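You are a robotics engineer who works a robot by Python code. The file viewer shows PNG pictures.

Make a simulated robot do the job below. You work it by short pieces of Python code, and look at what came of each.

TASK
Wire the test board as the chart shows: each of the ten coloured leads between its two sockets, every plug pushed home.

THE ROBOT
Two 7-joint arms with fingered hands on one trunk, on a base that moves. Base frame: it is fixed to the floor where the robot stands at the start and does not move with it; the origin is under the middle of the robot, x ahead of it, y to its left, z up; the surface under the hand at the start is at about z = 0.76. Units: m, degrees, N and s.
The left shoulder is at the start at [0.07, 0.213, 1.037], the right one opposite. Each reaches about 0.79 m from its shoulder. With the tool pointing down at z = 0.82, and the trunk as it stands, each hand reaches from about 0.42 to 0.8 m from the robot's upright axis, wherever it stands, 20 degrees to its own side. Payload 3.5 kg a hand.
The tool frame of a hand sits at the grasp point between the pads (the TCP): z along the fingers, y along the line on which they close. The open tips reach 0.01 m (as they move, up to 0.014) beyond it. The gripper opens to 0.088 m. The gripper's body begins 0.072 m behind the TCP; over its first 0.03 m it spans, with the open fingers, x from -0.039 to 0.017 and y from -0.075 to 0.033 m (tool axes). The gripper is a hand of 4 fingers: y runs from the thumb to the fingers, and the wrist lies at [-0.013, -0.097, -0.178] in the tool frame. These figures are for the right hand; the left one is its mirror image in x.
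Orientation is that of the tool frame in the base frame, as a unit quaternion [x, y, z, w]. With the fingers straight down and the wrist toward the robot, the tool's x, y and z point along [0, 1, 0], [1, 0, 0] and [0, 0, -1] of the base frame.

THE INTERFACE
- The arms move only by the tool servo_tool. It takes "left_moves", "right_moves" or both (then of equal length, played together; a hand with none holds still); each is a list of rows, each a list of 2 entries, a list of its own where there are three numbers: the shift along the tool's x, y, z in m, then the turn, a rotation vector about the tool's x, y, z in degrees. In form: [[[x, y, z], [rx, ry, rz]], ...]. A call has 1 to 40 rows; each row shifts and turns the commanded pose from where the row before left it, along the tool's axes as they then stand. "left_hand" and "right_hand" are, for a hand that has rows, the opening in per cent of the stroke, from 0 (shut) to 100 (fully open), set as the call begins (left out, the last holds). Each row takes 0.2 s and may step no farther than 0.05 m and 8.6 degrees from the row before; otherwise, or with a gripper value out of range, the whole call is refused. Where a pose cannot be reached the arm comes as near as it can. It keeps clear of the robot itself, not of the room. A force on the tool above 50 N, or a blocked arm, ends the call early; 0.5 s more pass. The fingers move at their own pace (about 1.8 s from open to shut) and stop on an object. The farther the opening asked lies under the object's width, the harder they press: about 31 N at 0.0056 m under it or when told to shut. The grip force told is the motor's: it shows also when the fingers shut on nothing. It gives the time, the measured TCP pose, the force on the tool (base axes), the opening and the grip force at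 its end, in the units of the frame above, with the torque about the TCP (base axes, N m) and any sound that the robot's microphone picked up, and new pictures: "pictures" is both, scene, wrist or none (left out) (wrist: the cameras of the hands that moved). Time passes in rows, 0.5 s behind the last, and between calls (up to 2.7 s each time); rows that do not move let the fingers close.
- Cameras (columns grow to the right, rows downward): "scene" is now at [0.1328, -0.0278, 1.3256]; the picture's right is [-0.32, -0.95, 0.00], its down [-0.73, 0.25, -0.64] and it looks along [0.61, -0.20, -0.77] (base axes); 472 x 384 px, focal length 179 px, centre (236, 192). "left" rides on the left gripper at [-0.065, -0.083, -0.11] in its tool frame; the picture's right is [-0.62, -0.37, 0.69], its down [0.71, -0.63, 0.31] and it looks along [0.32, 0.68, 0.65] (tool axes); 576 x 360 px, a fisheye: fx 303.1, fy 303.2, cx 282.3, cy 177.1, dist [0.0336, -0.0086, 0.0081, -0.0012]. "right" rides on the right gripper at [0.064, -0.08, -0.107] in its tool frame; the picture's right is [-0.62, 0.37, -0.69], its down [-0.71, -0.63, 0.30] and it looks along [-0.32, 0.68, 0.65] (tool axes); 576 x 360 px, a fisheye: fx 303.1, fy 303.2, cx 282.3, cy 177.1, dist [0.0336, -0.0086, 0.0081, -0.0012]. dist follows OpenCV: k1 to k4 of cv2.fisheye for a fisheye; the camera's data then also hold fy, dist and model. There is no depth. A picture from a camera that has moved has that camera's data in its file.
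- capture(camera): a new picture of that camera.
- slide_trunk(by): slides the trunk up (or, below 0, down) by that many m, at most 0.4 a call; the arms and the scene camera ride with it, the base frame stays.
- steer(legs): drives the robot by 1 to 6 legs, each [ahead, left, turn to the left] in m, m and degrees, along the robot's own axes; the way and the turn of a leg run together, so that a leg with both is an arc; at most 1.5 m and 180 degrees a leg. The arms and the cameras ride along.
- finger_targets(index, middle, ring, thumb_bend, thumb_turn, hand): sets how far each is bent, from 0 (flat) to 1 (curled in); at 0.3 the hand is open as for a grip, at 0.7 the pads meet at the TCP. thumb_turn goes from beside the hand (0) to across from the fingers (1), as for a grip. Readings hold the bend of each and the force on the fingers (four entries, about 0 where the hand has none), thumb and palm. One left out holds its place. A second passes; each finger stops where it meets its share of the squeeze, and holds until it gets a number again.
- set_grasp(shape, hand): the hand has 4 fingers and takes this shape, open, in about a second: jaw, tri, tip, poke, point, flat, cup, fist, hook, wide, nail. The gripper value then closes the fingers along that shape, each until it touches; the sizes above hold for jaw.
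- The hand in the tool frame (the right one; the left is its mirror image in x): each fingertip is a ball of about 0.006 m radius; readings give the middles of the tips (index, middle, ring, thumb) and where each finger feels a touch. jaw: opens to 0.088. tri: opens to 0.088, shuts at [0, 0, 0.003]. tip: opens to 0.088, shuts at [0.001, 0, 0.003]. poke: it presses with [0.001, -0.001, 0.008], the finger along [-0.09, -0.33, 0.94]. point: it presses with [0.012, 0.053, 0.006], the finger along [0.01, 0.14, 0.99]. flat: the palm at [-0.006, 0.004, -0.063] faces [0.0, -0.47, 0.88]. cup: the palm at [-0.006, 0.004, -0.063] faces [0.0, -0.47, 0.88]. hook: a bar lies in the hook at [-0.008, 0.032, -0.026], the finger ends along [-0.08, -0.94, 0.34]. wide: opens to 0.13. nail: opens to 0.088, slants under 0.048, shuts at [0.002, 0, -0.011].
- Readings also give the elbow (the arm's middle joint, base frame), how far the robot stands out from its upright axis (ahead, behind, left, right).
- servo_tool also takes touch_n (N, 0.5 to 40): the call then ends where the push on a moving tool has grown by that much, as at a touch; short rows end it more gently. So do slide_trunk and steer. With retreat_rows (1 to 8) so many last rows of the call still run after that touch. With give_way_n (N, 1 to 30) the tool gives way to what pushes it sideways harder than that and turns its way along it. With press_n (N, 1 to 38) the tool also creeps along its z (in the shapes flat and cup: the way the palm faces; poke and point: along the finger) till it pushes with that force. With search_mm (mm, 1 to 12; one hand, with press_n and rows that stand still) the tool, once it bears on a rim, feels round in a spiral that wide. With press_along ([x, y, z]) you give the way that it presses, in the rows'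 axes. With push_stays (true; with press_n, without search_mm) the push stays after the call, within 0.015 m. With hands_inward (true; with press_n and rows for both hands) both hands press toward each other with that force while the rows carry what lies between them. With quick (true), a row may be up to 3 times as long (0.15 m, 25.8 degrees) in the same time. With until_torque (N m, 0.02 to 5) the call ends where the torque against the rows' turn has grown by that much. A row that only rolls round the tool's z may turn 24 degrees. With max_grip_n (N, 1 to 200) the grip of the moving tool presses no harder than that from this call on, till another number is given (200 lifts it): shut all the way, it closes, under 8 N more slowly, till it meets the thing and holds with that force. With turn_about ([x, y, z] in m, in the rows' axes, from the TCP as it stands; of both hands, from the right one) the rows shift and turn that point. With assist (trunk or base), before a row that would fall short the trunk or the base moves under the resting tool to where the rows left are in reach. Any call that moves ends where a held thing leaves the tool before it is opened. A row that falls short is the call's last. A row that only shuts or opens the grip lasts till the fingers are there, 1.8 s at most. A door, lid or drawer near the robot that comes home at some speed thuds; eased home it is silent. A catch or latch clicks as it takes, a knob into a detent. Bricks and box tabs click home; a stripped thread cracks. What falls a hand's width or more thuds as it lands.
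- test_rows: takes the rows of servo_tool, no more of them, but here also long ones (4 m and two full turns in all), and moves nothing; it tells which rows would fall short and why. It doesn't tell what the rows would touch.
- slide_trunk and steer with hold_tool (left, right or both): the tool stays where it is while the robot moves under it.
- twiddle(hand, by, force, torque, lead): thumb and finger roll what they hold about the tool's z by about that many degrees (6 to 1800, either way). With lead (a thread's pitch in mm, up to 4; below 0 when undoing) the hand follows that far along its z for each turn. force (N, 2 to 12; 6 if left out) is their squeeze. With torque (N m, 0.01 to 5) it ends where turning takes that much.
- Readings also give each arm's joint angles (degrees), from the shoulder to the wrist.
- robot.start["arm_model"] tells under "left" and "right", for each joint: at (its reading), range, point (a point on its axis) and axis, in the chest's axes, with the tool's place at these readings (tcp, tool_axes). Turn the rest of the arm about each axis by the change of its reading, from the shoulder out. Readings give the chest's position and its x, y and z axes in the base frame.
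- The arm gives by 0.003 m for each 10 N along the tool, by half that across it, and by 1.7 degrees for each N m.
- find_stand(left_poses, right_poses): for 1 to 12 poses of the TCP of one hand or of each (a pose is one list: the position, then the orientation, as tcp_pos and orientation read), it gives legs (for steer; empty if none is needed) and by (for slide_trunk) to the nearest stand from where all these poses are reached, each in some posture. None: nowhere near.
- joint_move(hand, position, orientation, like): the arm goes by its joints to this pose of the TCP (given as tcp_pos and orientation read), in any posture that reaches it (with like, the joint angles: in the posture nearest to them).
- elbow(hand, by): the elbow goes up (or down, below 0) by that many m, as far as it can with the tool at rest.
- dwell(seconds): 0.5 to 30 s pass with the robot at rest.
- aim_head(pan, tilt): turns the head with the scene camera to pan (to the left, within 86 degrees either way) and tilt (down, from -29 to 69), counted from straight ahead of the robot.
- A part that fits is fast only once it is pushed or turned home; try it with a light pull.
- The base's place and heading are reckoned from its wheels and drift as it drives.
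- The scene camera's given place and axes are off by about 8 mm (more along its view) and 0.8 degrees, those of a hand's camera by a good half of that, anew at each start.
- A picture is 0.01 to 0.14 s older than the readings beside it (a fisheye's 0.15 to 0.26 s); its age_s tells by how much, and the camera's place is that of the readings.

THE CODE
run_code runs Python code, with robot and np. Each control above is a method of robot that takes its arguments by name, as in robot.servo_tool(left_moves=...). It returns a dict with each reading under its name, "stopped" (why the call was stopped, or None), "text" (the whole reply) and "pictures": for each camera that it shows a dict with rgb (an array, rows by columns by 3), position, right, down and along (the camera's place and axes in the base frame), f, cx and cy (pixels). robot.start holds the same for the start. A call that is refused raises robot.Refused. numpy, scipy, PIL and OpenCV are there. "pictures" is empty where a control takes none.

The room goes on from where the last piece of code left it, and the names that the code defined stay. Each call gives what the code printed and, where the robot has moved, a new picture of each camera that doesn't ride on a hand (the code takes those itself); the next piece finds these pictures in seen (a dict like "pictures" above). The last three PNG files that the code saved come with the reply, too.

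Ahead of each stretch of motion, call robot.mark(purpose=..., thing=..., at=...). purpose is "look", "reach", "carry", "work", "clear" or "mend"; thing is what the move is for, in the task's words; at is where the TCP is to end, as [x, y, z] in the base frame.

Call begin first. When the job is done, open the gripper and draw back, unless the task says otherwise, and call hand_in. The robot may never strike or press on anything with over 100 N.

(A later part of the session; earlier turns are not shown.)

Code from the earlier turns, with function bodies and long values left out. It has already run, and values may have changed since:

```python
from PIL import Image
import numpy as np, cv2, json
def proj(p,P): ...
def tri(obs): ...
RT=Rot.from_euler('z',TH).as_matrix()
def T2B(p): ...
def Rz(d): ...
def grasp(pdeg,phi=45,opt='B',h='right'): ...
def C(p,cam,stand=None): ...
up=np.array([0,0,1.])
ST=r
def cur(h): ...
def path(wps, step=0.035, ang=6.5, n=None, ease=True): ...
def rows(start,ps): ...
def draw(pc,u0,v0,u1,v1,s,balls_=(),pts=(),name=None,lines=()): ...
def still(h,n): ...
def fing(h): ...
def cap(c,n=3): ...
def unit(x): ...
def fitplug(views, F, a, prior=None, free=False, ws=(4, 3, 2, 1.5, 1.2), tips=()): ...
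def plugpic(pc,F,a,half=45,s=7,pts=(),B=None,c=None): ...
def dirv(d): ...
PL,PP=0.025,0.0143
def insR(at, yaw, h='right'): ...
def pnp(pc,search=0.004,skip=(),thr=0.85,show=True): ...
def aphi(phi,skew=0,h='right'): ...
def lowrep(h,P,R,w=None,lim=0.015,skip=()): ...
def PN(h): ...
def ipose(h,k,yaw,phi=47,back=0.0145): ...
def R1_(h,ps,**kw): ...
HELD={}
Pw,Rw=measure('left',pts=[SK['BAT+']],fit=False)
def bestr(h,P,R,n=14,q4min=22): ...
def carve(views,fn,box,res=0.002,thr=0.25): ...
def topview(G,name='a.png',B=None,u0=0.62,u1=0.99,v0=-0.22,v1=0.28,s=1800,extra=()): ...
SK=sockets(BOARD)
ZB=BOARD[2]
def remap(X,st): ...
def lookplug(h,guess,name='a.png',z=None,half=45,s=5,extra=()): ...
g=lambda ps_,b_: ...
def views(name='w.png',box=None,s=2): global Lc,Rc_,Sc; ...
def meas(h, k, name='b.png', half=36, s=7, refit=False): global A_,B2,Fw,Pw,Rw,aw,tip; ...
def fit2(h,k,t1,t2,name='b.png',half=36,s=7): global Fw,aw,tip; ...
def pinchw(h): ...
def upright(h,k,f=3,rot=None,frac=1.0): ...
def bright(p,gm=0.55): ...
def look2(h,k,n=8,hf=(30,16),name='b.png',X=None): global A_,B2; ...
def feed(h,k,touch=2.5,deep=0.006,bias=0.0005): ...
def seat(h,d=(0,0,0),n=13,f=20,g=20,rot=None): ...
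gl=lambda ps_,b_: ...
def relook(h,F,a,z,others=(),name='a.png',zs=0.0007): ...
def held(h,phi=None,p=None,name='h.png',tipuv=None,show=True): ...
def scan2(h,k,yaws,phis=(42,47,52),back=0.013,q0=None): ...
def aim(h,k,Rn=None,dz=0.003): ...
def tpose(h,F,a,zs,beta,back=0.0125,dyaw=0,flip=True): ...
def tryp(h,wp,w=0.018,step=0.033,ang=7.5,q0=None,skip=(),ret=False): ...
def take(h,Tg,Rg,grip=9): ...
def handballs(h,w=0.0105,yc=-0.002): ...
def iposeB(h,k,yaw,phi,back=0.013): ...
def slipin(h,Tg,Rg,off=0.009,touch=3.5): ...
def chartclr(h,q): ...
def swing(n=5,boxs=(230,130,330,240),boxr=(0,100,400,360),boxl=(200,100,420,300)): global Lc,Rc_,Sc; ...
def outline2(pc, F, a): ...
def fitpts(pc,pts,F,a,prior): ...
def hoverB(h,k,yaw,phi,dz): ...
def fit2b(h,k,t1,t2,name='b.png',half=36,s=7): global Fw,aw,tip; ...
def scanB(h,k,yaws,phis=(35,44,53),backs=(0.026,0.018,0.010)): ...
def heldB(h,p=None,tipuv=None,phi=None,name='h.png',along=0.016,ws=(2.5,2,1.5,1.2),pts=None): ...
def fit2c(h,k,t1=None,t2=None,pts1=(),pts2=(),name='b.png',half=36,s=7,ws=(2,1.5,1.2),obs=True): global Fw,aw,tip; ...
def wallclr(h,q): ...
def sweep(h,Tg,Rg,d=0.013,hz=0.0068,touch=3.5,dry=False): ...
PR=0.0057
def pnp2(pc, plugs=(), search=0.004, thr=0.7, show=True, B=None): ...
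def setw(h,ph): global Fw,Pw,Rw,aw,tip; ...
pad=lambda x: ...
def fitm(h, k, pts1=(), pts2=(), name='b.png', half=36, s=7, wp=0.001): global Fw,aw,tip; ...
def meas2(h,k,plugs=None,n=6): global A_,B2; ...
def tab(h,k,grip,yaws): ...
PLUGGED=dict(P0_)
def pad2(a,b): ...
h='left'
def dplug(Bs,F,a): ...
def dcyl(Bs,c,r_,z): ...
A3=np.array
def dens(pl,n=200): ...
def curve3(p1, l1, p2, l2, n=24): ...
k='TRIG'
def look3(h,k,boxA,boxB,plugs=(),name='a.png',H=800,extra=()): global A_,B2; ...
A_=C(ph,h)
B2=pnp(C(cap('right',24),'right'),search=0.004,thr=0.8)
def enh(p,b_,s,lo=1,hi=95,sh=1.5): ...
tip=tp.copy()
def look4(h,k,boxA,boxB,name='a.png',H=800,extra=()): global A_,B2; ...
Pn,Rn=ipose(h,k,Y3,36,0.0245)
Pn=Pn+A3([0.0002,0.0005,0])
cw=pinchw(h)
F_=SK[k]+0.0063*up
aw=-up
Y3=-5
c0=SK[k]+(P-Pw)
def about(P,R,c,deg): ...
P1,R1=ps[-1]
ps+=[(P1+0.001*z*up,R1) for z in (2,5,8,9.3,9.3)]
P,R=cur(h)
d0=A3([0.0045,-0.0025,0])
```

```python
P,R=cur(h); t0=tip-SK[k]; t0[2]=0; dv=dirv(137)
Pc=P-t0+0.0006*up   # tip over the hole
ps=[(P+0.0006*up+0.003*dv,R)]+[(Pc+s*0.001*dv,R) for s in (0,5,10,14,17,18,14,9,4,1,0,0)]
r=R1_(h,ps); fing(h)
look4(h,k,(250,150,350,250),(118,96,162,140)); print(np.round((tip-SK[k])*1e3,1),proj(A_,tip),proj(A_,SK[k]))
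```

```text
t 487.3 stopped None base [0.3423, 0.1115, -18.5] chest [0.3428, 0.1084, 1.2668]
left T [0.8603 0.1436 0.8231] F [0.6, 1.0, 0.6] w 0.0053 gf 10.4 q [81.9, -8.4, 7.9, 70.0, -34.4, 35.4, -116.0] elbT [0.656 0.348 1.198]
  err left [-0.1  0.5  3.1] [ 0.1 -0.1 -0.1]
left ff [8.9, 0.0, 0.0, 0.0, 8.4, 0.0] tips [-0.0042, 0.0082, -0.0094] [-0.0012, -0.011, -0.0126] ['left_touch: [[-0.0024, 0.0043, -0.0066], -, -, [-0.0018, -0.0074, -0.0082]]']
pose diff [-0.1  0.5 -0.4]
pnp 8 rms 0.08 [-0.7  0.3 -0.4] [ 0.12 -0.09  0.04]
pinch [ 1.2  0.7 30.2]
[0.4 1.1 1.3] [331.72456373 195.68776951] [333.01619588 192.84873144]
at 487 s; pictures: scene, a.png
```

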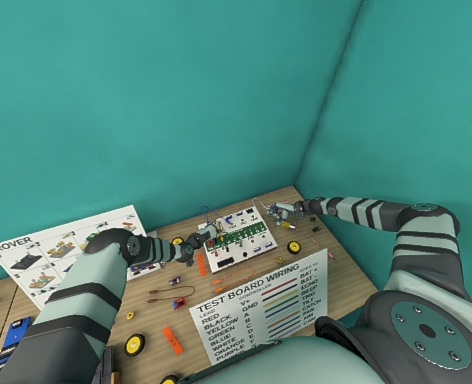

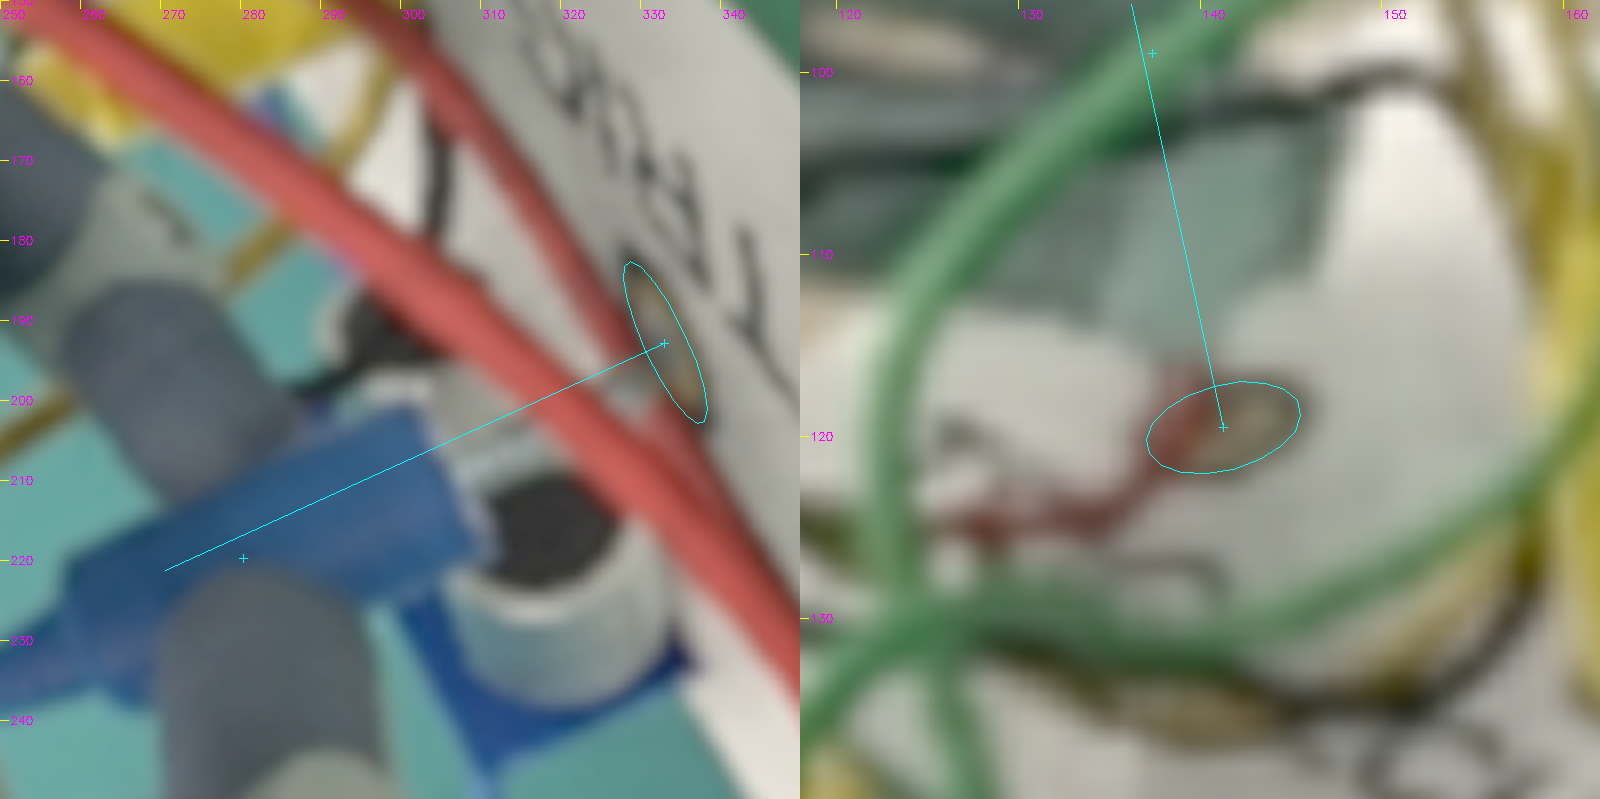

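```python
P,R=cur(h); T0=SK[k]+A3([0.0004,0.0011,0.0025]); tt=R.T@(T0-P)
def tippose(d,yaw):
    Rn=Rz(yaw-Y3)@R; return (SK[k]+A3(d)*1e-3-Rn@tt,Rn)
W=[(P,R),tippose((-3,3,6),-5),tippose((-10,7,4),-7),tippose((-10,12,1.5),-9),tippose((-8,24,1.5),-13),tippose((-10,40,0),-18),tippose((-18,56,-4),-22),tippose((-30,70,-6),-25),tippose((-42,78,-6),-25)]
ps=tryp(h,W,w=0.012,step=0.008,ang=4)
W2=[W[-1],tippose((-40,77,10),-25),tippose((-30,62,26),-25),tippose((-5,30,26),-25)]
ps2=tryp(h,W2,w=0.012,step=0.016)
print(robot.test_rows(left_moves=rows(cur('left'),ps+ps2))['text'][:100])
```

```text
14 rows {'sheet': 0.059} {'sonar2': 0.014, 'V+': 0.009, 'GND': 0.01} end [  78.   -1.  -10.   68.  -64.   21. -132.] lim [ 87.  15. 137.  62.  20.  79.  40.] dq 4 
7 rows {'sheet': 0.069} {} end [  83.   -7.   -8.   64.  -58.   20. -121.] lim [ 86.  16. 135.  62.  18.  93.  41.] dq 3 
every row is in reach
left fingertips at the last pose, as now bent (base frame): [[0.853, -0.071, 0
at 487 s; pictures: scene
```

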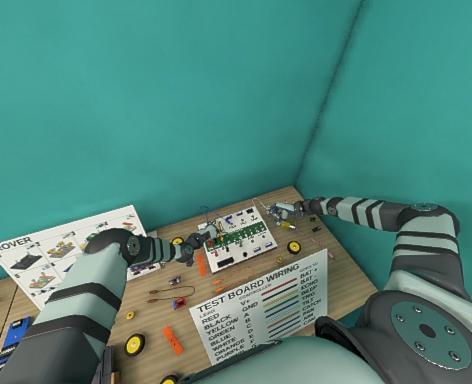

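```python
robot.mark(purpose='mend',thing='swing the red loop away from TRIG',at=list(T2B(W[-1][0])))
r=R1_(h,ps); fing(h)
views('a.png',box=(170,200,260,262))
```

```text
t 490.7 stopped None base [0.3423, 0.1115, -18.5] chest [0.3428, 0.1087, 1.2668]
left T [0.8134 0.2161 0.8134] F [-0.2, -0.7, 0.5] w 0.0053 gf 10.5 q [78.4, -1.5, -10.2, 68.5, -64.9, 21.6, -132.2] elbT [0.66  0.394 1.18 ]
  err left [-2.8 -1.2 -1.2] [0.  0.5 0.2]
left ff [9.0, 0.0, 0.0, 0.1, 8.1, 0.0] tips [-0.0042, 0.0082, -0.0094] [-0.0012, -0.011, -0.0126] ['left_touch: [[-0.0028, 0.0045, -0.0083], -, -, [-0.0018, -0.0069, -0.0082]]']
at 491 s; pictures: scene, a.png
```

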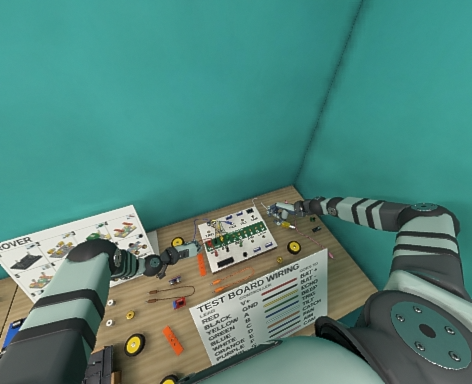

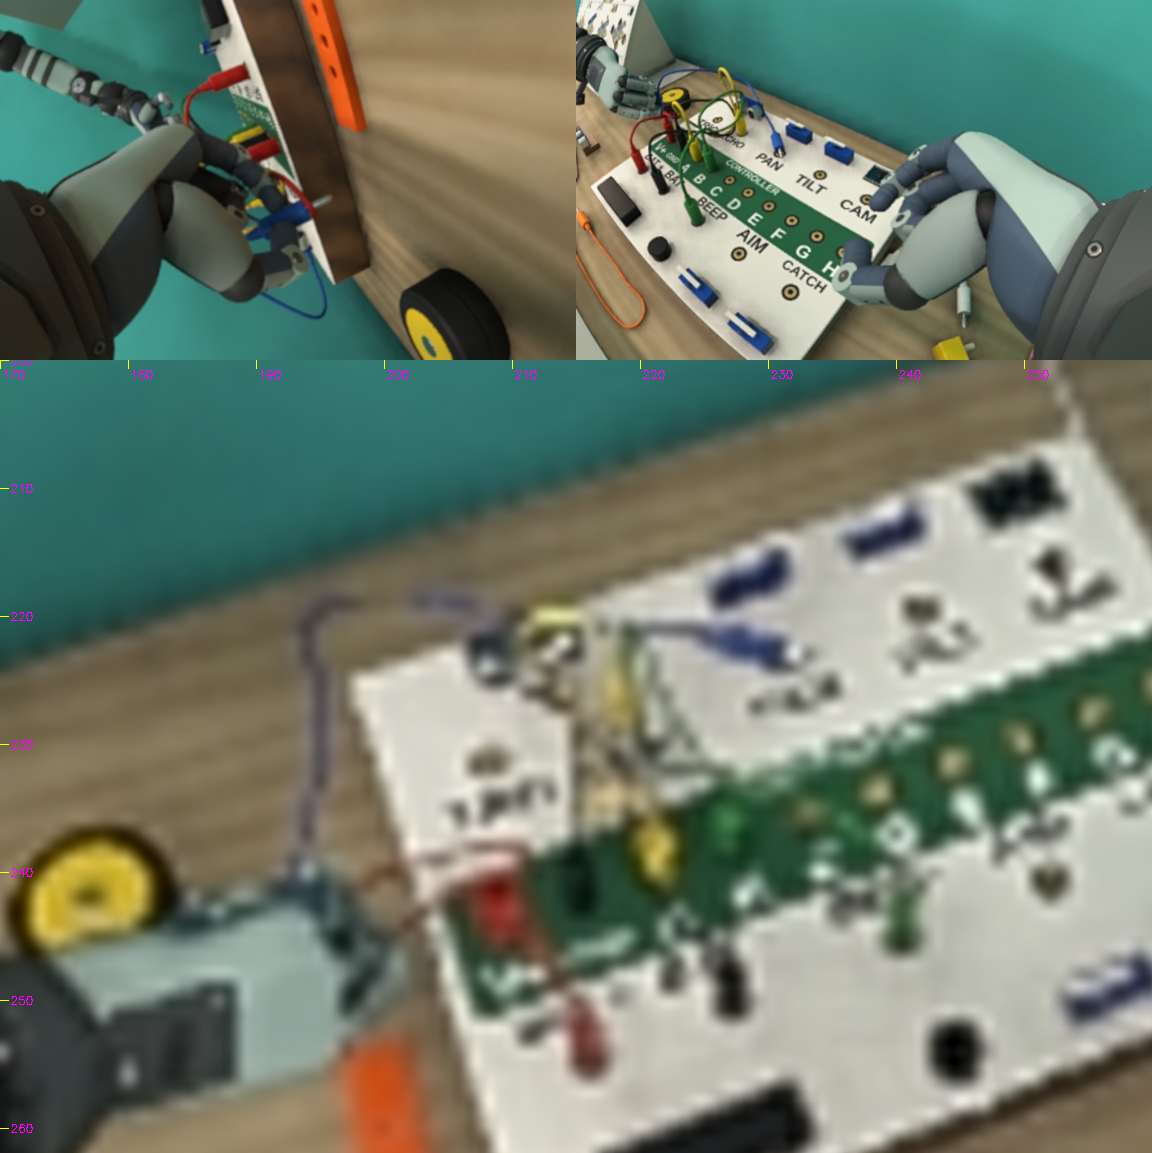

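```python
W2=[cur(h),tippose((-43,78,10),-25),tippose((-34,68,26),-25),tippose((-8,32,26),-25),tippose((0,6,14),-25)]
ps2=tryp(h,W2,w=0.012,step=0.016)
robot.mark(purpose='carry',thing='blue plug to TRIG',at=list(T2B(W2[-1][0])))
r=R1_(h,ps2+[ps2[-1]]); fing(h)
look4(h,k,(220,90,400,270),(80,70,170,160)); print(np.round((tip-SK[k])*1e3,1),proj(A_,tip),proj(A_,SK[k]))
```

```text
9 rows {'sheet': 0.072} {} end [  80.   -8.   -5.   58.  -53.   18. -119.] lim [ 85.  15. 136.  56.  18.  93.  39.] dq 4 
t 493.2 stopped None base [0.3423, 0.1115, -18.5] chest [0.3429, 0.1084, 1.2668]
left T [0.8587 0.1429 0.8341] F [-0.1, 0.2, -0.1] w 0.0053 gf 10.1 q [79.8, -8.0, -5.3, 58.1, -53.3, 18.2, -119.0] elbT [0.658 0.356 1.187]
  err left [ 0.5 -2.4 -0.5] [-0.1  0.1  0.3]
left ff [8.9, 0.0, 0.0, 0.0, 8.3, 0.0] tips [-0.0042, 0.0082, -0.0094] [-0.0012, -0.011, -0.0126] ['left_touch: [[-0.0027, 0.0047, -0.0064], -, -, [-0.002, -0.0076, -0.0082]]']
pose diff [-0.3  0.6 -0.1]
pnp 9 rms 0.12 [-0.7 -0.1 -0.7] [ 0.05 -0.08  0.  ]
pinch [ 0.7  3.  41.4]
[ 0.1  3.6 12.6] [331.70765306 195.66955447] [349.99396747 183.28946693]
at 493 s; pictures: scene, a.png
```

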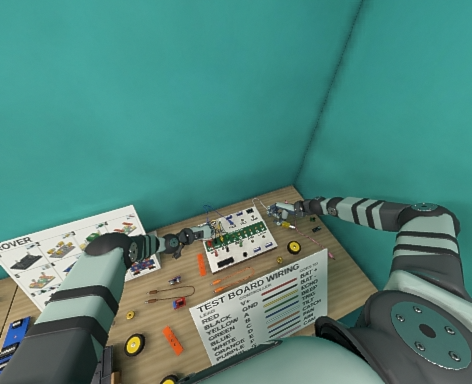

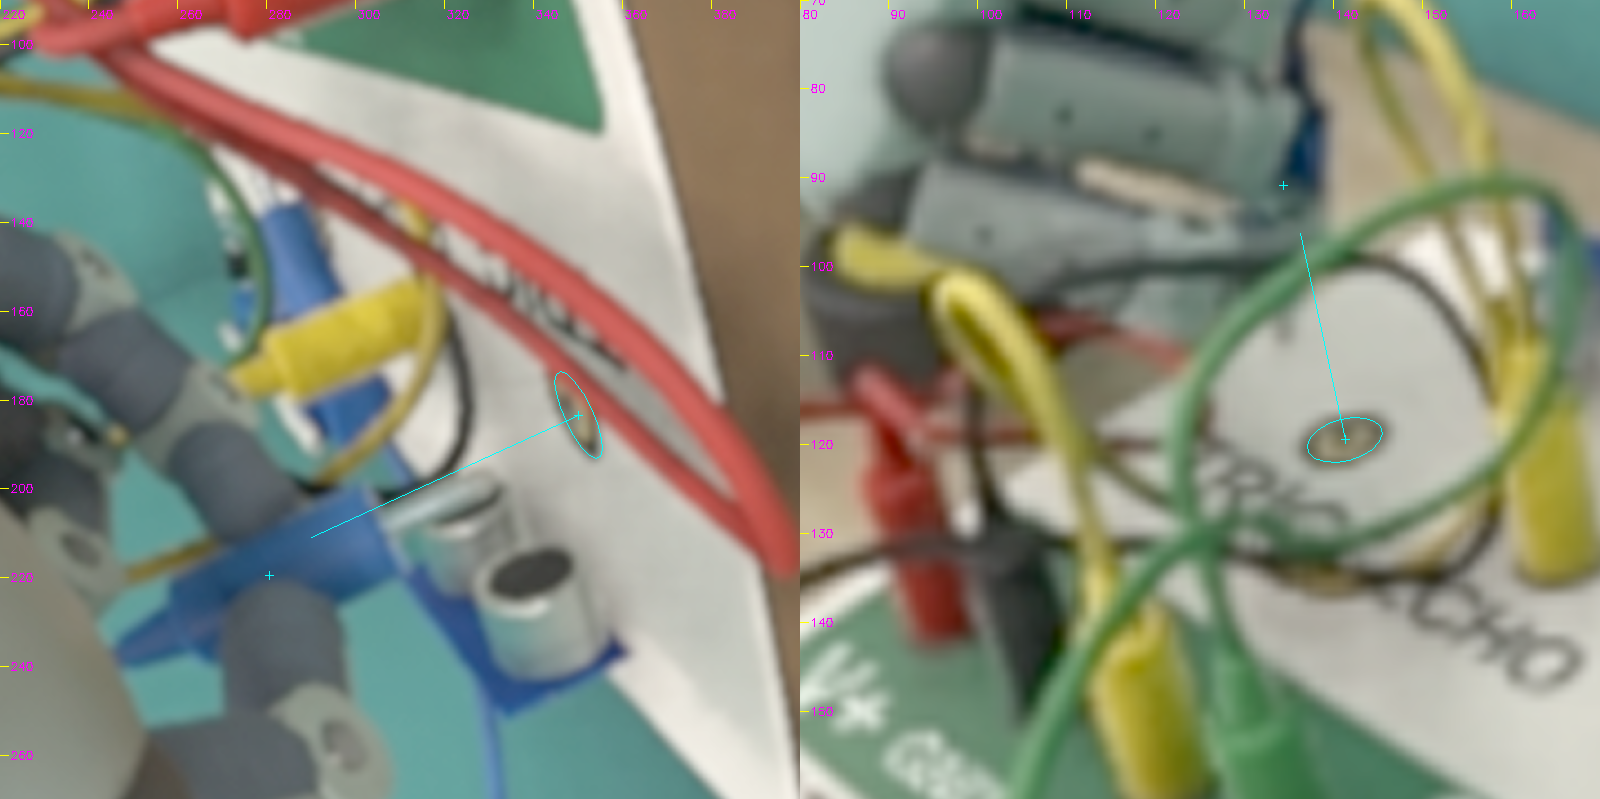

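```python
A2=C(cap('left',12),'left'); B3=pnp(C(cap('right',16),'right'),search=0.004,thr=0.8)
Image.fromarray(np.hstack([enh(A2,(300,170,360,220),12,sh=0.7,hi=99),enh(B3,(125,100,150,125),24,sh=1,hi=99)])).save('a.png')
X,e=tri([(A_,332.3,197.2),(B3,134.6,108.6)]); print(np.round((X-SK[k])*1e3,1),e)
```

```text
pnp 9 rms 0.12 [-0.7 -0.1 -0.7] [ 0.04 -0.08  0.01]
[-1.5  8.4 14.1] [array([-0.3,  0.5]), array([-0.1,  0.2])]
at 493 s; pictures: a.png
```

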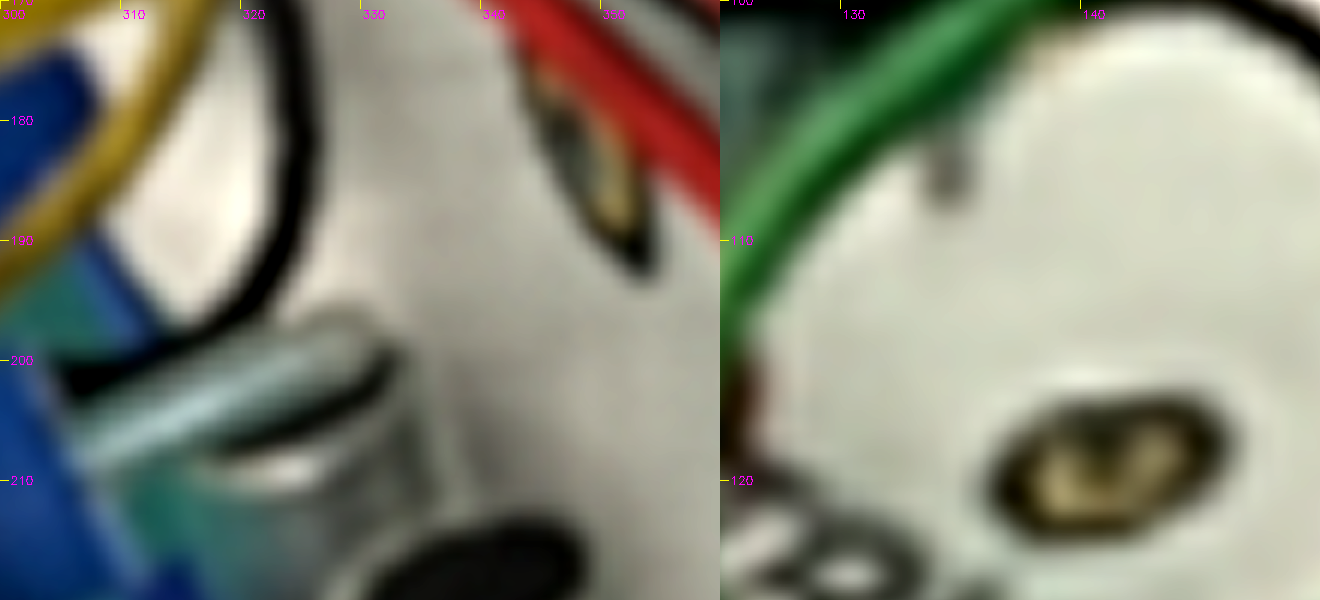

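```python
cw=pinchw(h); tip=X-0.0006*up; aw=unit(tip-cw); Fw=tip-PP*aw; HELD[h]=(Rw.T@(Fw-Pw),Rw.T@aw,Rw.T@(cw-Pw)); print(aw)
robot.mark(purpose='work',thing='blue plug into TRIG',at=list(T2B(cur(h)[0]+A3([0,-0.006,-0.028]))))
r=R1_(h,aim(h,k,dz=0.0035))
look4(h,k,(300,165,360,225),(128,102,156,130),extra=()); print(np.round((tip-SK[k])*1e3,1),proj(A_,tip),proj(B2,tip),proj(A_,SK[k]))
```

```text
[-0.07753195  0.19139892 -0.97844532]
t 494.5 stopped None base [0.3423, 0.1115, -18.5] chest [0.3429, 0.1084, 1.2668]
left T [0.8596 0.1377 0.8231] F [0.1, -0.2, -0.6] w 0.0053 gf 10.0 q [77.1, -8.4, -4.8, 53.8, -51.8, 17.2, -117.6] elbT [0.653 0.356 1.173]
  err left [-0.5  2.8 -1. ] [0. 0. 0.]
pose diff [ 1. -0.  0.]
pnp 9 rms 0.12 [-0.6 -0.  -0.7] [ 0.05 -0.09  0.01]
pinch [ 2.8 -2.8 30.5]
[0.7 2.5 2.6] [333.0927899  197.20418476] [140.16601711 116.82119762] [335.31981551 192.13271911]
at 495 s; pictures: scene, a.png
```

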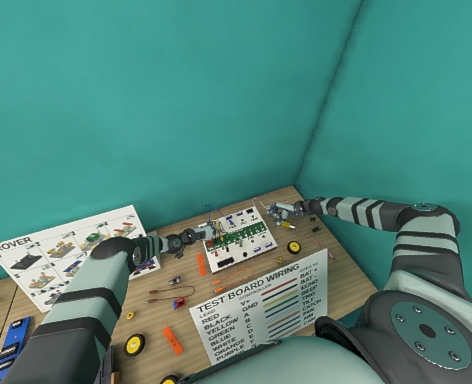

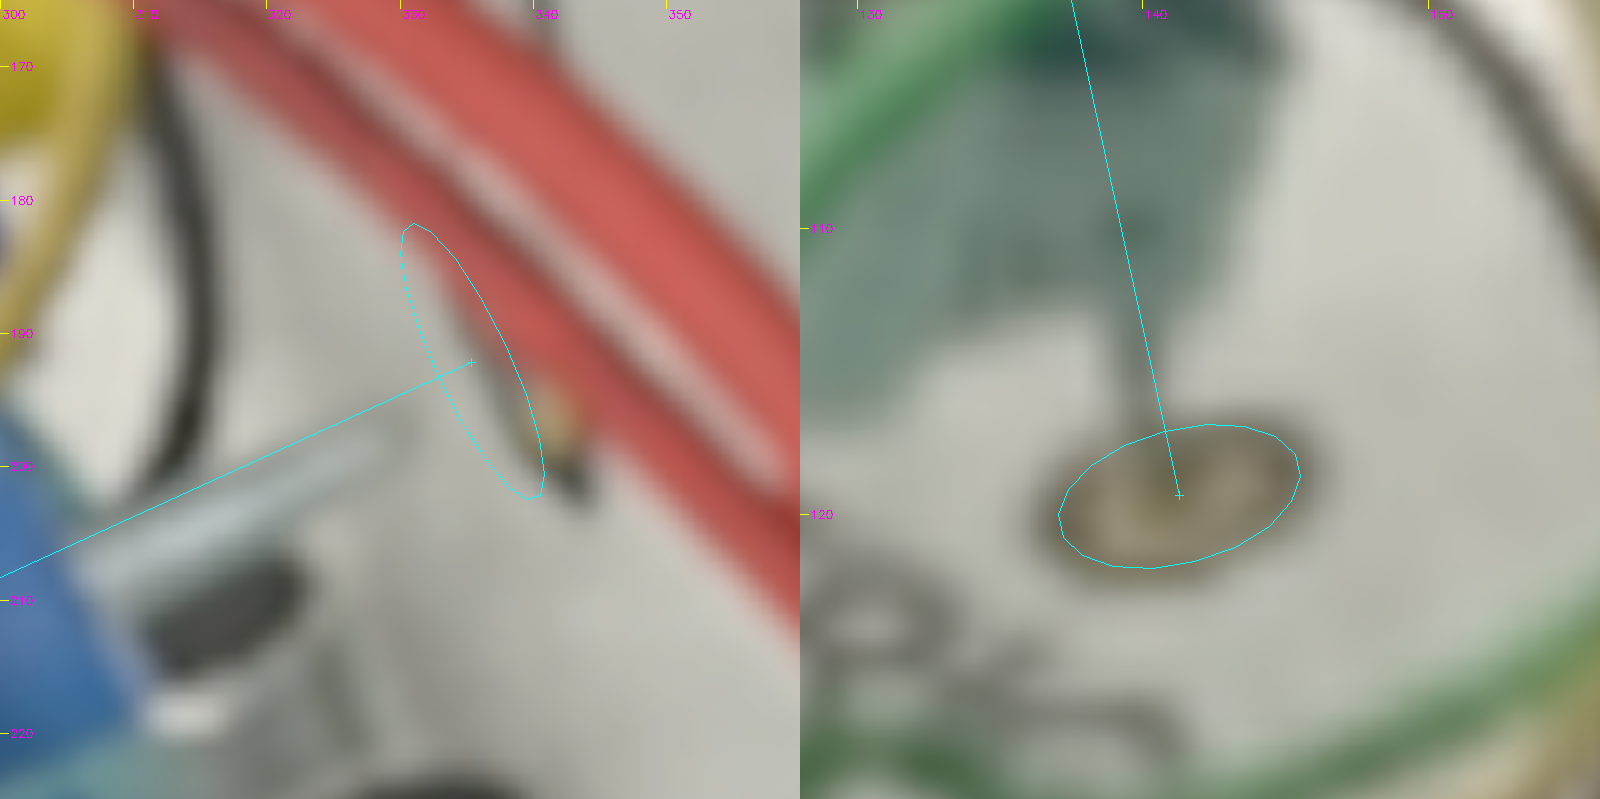

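```python
tip=SK[k]+A3([-0.0001,0.0008,0.004])
feed(h,k,touch=2.2,bias=0.0003,deep=0.007)
look4(h,k,(280,170,350,240),(128,102,156,130)); print(np.round((tip-SK[k])*1e3,1))
```

```text
t 497.4 stopped stopped in row 12 (left hand): the force on the tool changed by as much as was asked; the commanded pose now lies on the row's line, as far along as the tool got base [0.3423, 0.1115, -18.5] chest [0.3428, 0.1082, 1.2668]
left T [0.8623 0.135  0.8168] F [0.6, -0.6, 1.4] w 0.0053 gf 10.4 q [75.5, -8.3, -4.8, 51.4, -51.4, 16.7, -117.0] elbT [0.65  0.357 1.165]
  err left [ 2.7 -2.1  4.7] [-0.1  0.   0.1]
tip rel socket mm [ 2.6 -1.9 -2.3] F [0.6, -0.6, 1.4]
left ff [9.2, 0.0, 0.0, 0.0, 8.1, 0.0] tips [-0.0042, 0.0082, -0.0094] [-0.0012, -0.011, -0.0126] ['left_touch: [[-0.0038, 0.0047, -0.007], -, -, [-0.0029, -0.0073, -0.0079]]']
pose diff [-1.2  0.7  0.2]
pnp 8 rms 0.11 [-0.6 -0.2 -0.7] [ 0.01 -0.11 -0.01]
pinch [ 3.  -4.8 24. ]
[ 1.1  0.6 -3.5]
at 497 s; pictures: scene, a.png
```

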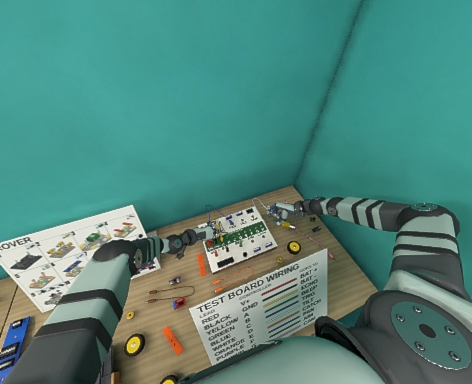

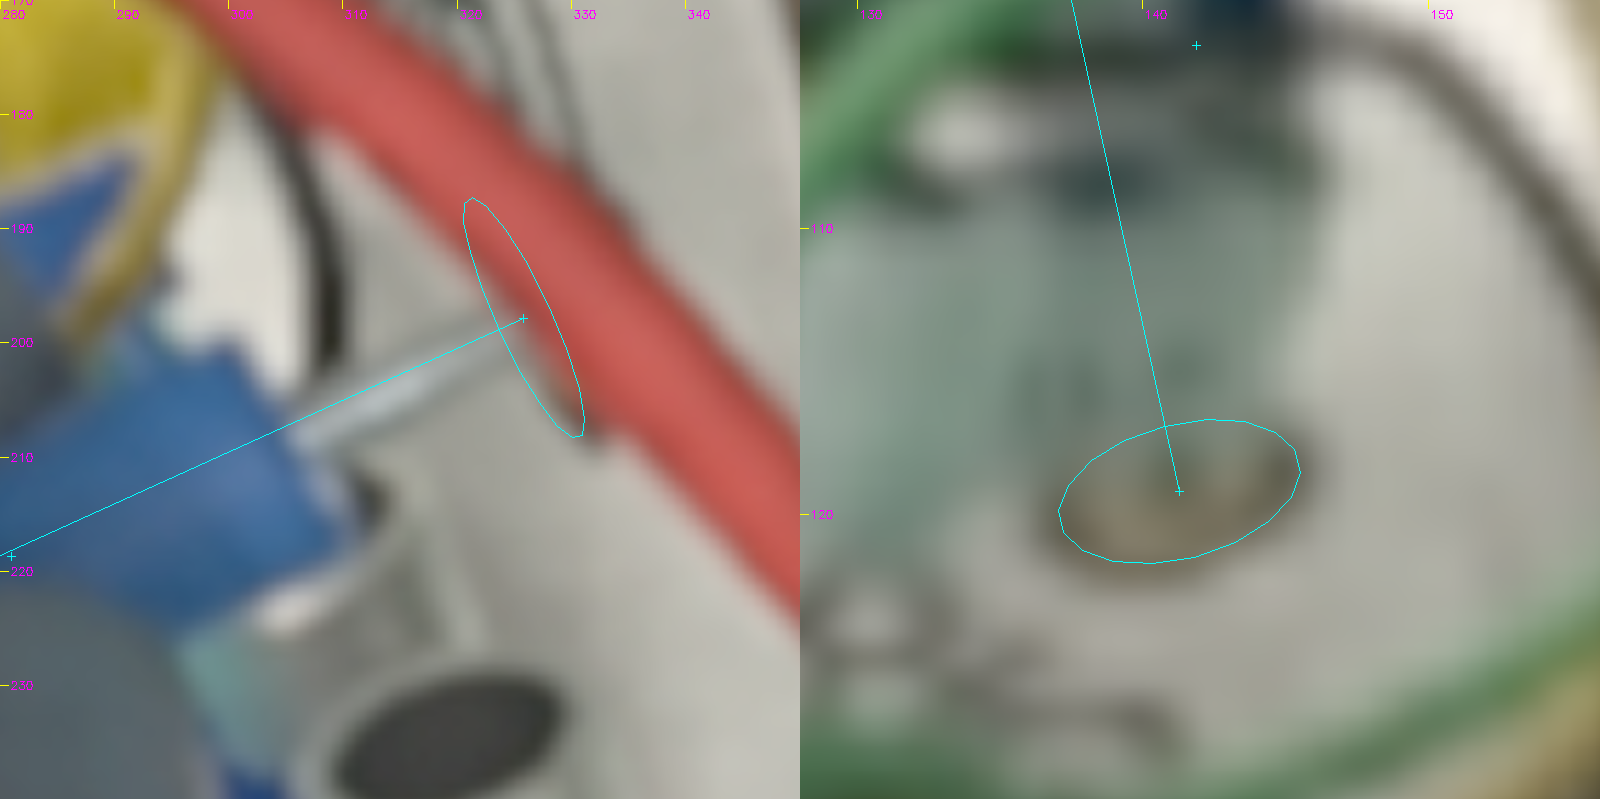

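```python
cw=pinchw(h); tp=SK[k]-0.0025*up; aw=unit(tp-cw); Fw=tp-PP*aw; tip=tp.copy(); HELD[h]=(Rw.T@(Fw-Pw),Rw.T@aw,Rw.T@(cw-Pw))
r=upright(h,k,f=3,frac=0.9)
def actpt(h,k):
    P,R=cur(h); Fv=RT.T@A3(ST[h+'_contact_force']); Tq=RT.T@A3(ST[h+'_torque']); dz=ZB-0.004-P[2]; rx=(dz*Fv[0]-Tq[1])/Fv[2]; ry=(Tq[0]+dz*Fv[1])/Fv[2]; return np.round((P[:2]+[rx,ry]-SK[k][:2])*1e3,1)
r=seat(h,n=12,f=23,g=30); print(actpt(h,k))
look4(h,k,(250,170,330,250),(128,102,156,130))
```

```text
pinch offset mm [-3.   4.8  0. ] height 24.0 by touch [ -3.    4.8 -24. ]
t 499.0 stopped None base [0.3423, 0.1114, -18.5] chest [0.3418, 0.1064, 1.2674]
left T [0.8577 0.1399 0.8157] F [-0.8, -1.5, 2.4] w 0.0053 gf 10.4 q [75.5, -8.0, -5.2, 52.3, -52.2, 17.3, -117.8] elbT [0.649 0.361 1.164]
  err left [-1.9  0.6 -1.1] [-0.1 -0.  -0.2]
left ff [9.5, 0.1, 0.0, 0.0, 8.2, 0.0] tips [-0.0042, 0.0082, -0.0094] [-0.0012, -0.011, -0.0126] ['left_touch: [[-0.0027, 0.0034, -0.0058], -, -, [-0.0016, -0.0077, -0.0095]]']
[] mean F (T) [-0.1 -1.5  2. ]
t 501.8 stopped None base [0.3423, 0.1115, -18.5] chest [0.3387, 0.1095, 1.267]
left T [0.859  0.1395 0.8067] F [-2.4, 3.9, 23.6] w 0.0043 gf 29.6 q [71.8, -7.5, -5.1, 46.3, -51.7, 15.6, -116.2] elbT [0.644 0.359 1.149]
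  err left [ 1.3 -0.5 -9. ] [-0.4  0.  -0.1]
left ff [31.0, 0.1, 0.0, 0.1, 30.9, 0.0] tips [-0.003, 0.0086, -0.0103] [0.001, -0.0095, -0.0117] ['left_touch: [[-0.0023, 0.0049, -0.0072], -, -, [0.0006, -0.0061, -0.0081]]']
[] moved mm [ 1.3 -0.5 -9. ] F (T) [-3.4  3.1 23.6]
[-7.2 -6.6]
pose diff [-1.2  0.  -0.4]
pnp 9 rms 0.12 [-0.8  0.3 -1.2] [-0.07 -0.22  0.02]
pinch [ 0.3 -2.2 15. ]
at 503 s; pictures: scene, a.png
```

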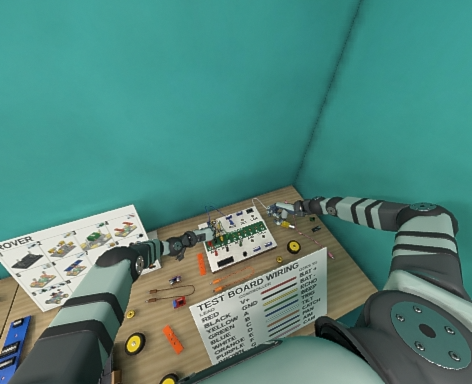

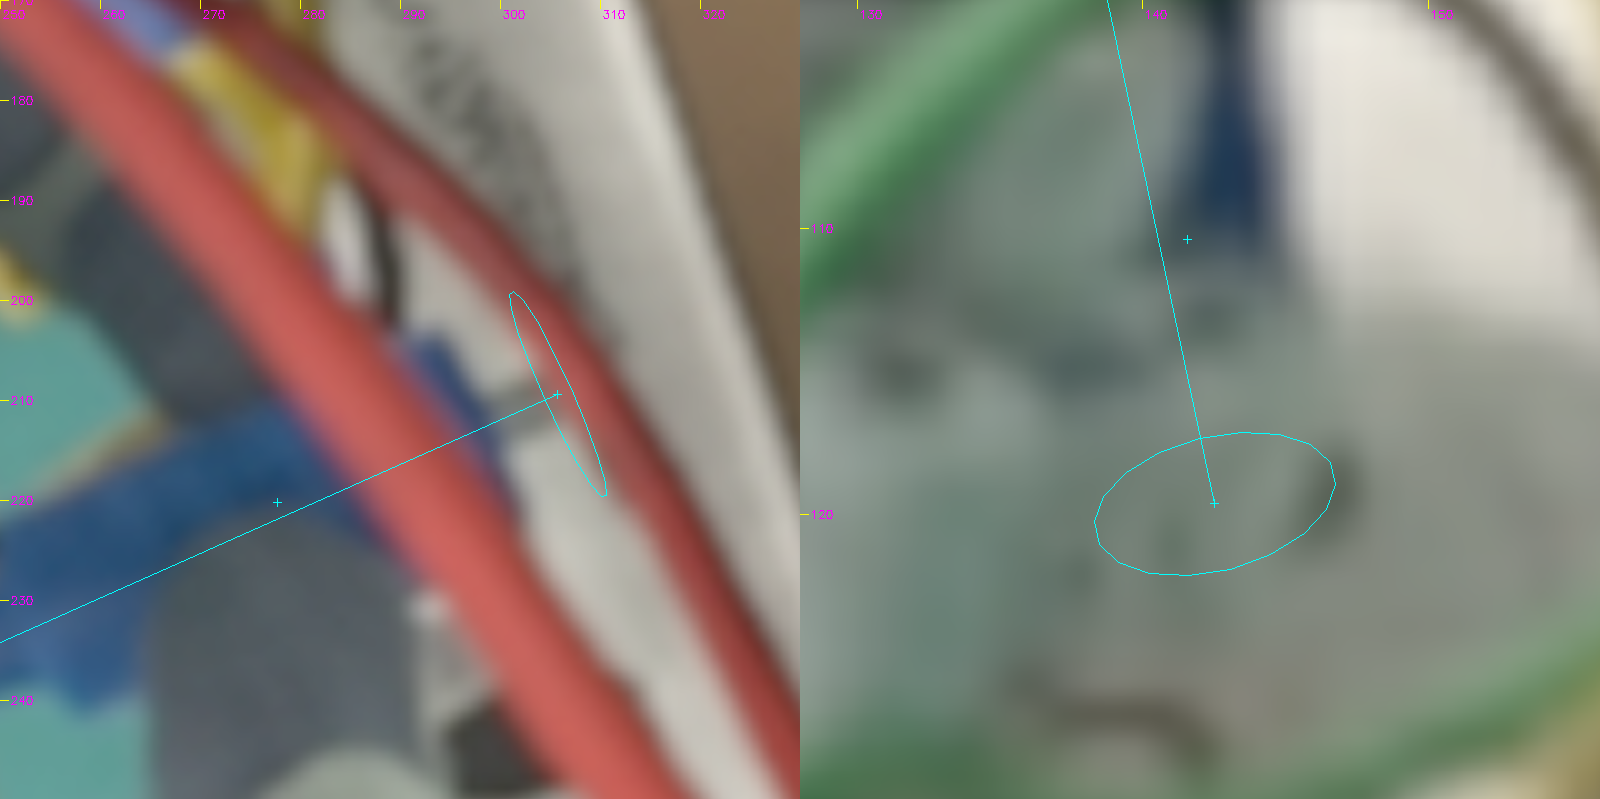

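```python
r=seat(h,d=(-0.0018,0.0025,0),n=10,f=27,g=34,rot=insR(aphi(41,0,h),-25)); print(actpt(h,k))
look4(h,k,(250,170,330,250),(128,102,156,130))
```

```text
t 505.4 stopped None base [0.3423, 0.1115, -18.5] chest [0.3384, 0.1096, 1.2674]
left T [0.8556 0.1412 0.8009] F [-1.8, -1.4, 25.6] w 0.0046 gf 31.3 q [72.1, -7.8, -5.2, 44.3, -49.8, 10.3, -111.3] elbT [0.645 0.36  1.151]
  err left [-1.  -0.9 -4.8] [-0.6 -0.6  0. ]
left ff [34.0, 0.0, 0.0, 0.0, 31.6, 0.1] tips [-0.0033, 0.0092, -0.0112] [0.0015, -0.0092, -0.0131] ['left_touch: [[-0.002, 0.0063, -0.0065], -, -, [0.0015, -0.0059, -0.0092]]']
['heard: snap'] moved mm [-3.3  1.8 -5.8] F (T) [-1.3 -1.8 25.6]
[-3.8 -5.2]
pose diff [ 0.6 -0.5 -0.3]
pnp 9 rms 0.10 [-0.9  0.3 -1.1] [-0.09 -0.18  0.03]
pinch [-1.2 -1.5 10.7]
at 505 s; pictures: scene, a.png
```

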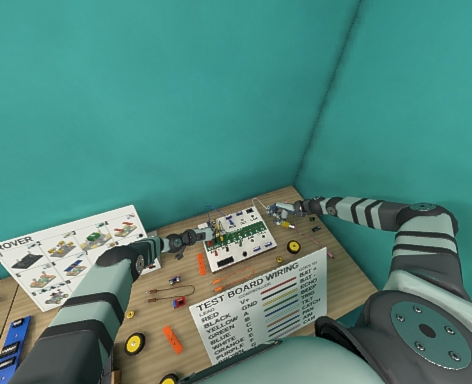

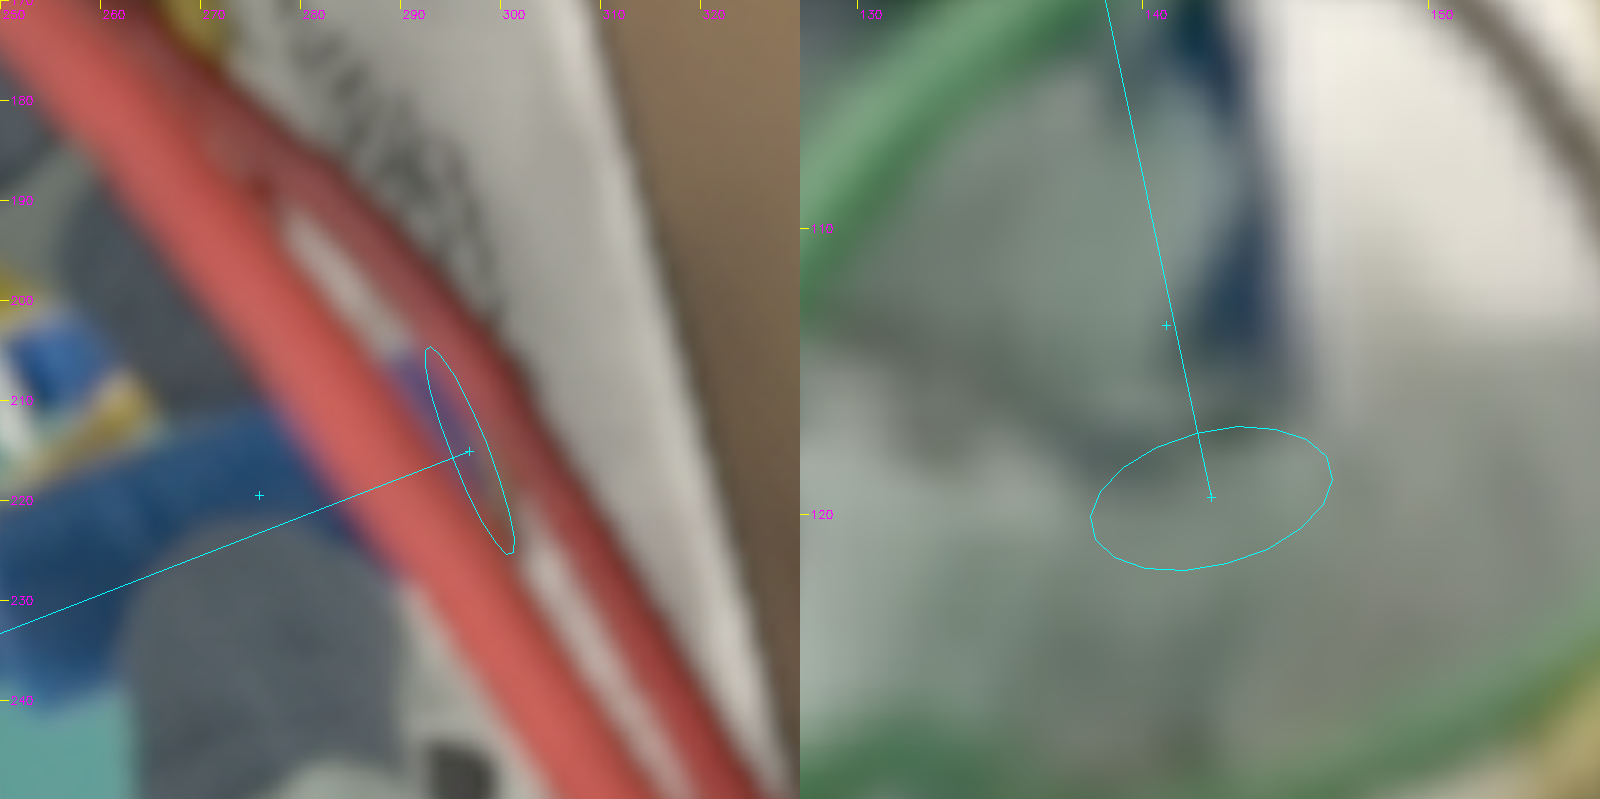

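```python
PLUGGED['TRIG']='blue'
Rp=pnp(C(cap('right',10),'right'),search=0.004,thr=0.8); Sp=pnp(C(cap('scene',10),'scene'),search=0.004,thr=0.8)
im=draw(bright(Rp),150,40,250,170,6); im2=draw(bright(Sp),205,205,245,235,26)
Image.fromarray(np.hstack([im[:779],im2[:779]])).save('a.png')
```

```text
pnp 9 rms 0.11 [-0.9  0.3 -1.1] [-0.09 -0.18  0.03]
pnp 3 rms 0.11 [-0.1 -0.   0.1] [ 0.02 -0.01  0.03]
at 505 s; pictures: a.png
```

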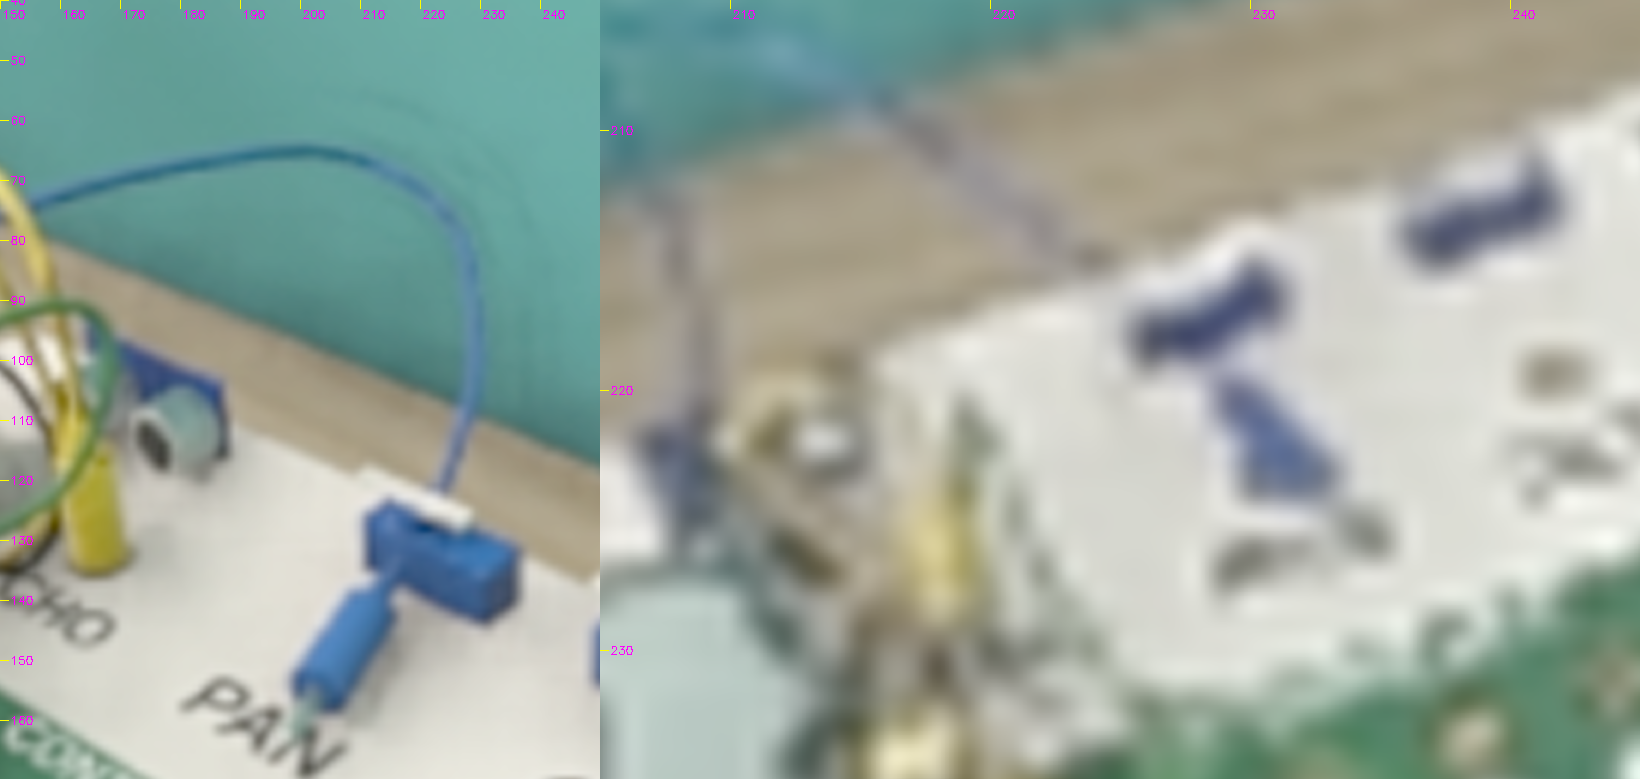

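```python
X1,e1=tri([(Rp,211.5,141),(Sp,229.5,220.3)]); X2,e2=tri([(Rp,202.5,155),(Sp,231.5,223.4)]); print(X1,X2,e1,e2,np.linalg.norm(X1-X2))
a=unit(X2-X1)
F,a,q=fitplug([(Rp,None),(Sp,None)],X2,a,prior=lambda F,a:[(min(F[2]-PR*np.sqrt(1-a[2]**2),F[2]+(PP-0.00165)*a[2]-0.00165)-ZB)/0.0004],ws=(2.5,2,1.5,1.2),tips=[(Rp,199.6,162.3)])
print(F,a,np.degrees(np.arctan2(a[1],a[0])),np.degrees(np.arcsin(a[2])),q)
Image.fromarray(np.hstack([plugpic(Rp,F,a,25,10),plugpic(Sp,F,a,10,25)])).save('a.png')
h='right'; F2,a2=F.copy(),a.copy(); psi=np.degrees(np.arctan2(a[1],a[0]))%360; c=F-0.0165*a
for dy in (0,15,30):
    for be in (15,5,-5):
        Rg=grasp(psi+dy,be,'B',h); Tg=c-Rg@PN(h); cc,q=bestr(h,Tg,Rg,10,q4min=15); print(dy,be,round(cc,3),None if q is None else np.round(q),lowrep(h,Tg,Rg,0.022,lim=0.008))
```

```text
[0.86543258 0.03532587 0.8030056 ] [0.8475132  0.03172904 0.79779095] [array([-0.2,  0.2]), array([-0. , -0.1])] [array([ 0.6, -0.6]), array([0. , 0.2])] 0.01900615393156616
[0.84833659 0.0296793  0.80100553] [-0.93391396 -0.32899196 -0.13988924] -160.5940540303802 -8.041437350189094 [(20, 15), (30, 29)]
0 15 -1 None {'board': (0.001, 17), 'sPAN': (0.001, 26), 'sTILT': (0.007, 28)}
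0 5 0.012 [  47.  -10.  131.   23.  -28.   79. -102.] {'board': (0.001, 17), 'sPAN': (0.002, 26), 'sTILT': (0.007, 28)}
0 -5 -0.031 [  39.   -1.  126.   44.  -34.   80. -100.] {'board': (0.001, 17), 'sPAN': (0.004, 26), 'sTILT': (0.008, 28)}
15 15 0.015 [  48.   -8.  126.   24.  -17.   79. -108.] {'board': (0.001, 17), 'sPAN': (-0.007, 26)}
15 5 -0.024 [ 41.   3. 125.  48. -12.  82. -97.] {'board': (0.001, 17), 'sPAN': (-0.005, 26)}
15 -5 0.109 [75. -5. 43. 45. 59. 17. 28.] {'board': (0.001, 17), 'sPAN': (-0.004, 26)}
30 15 0.026 [ 52.   3. 115.  39.  35.  75. -67.] {'board': (0.001, 17), 'sPAN': (-0.009, 26)}
30 5 0.111 [76. -7. 41. 43. 57. 15. 11.] {'board': (0.001, 17), 'sPAN': (-0.009, 26)}
30 -5 0.121 [78.  3. 46. 58. 49. 26. 14.] {'board': (0.001, 17), 'sPAN': (-0.009, 26)}
at 505 s; pictures: a.png
```

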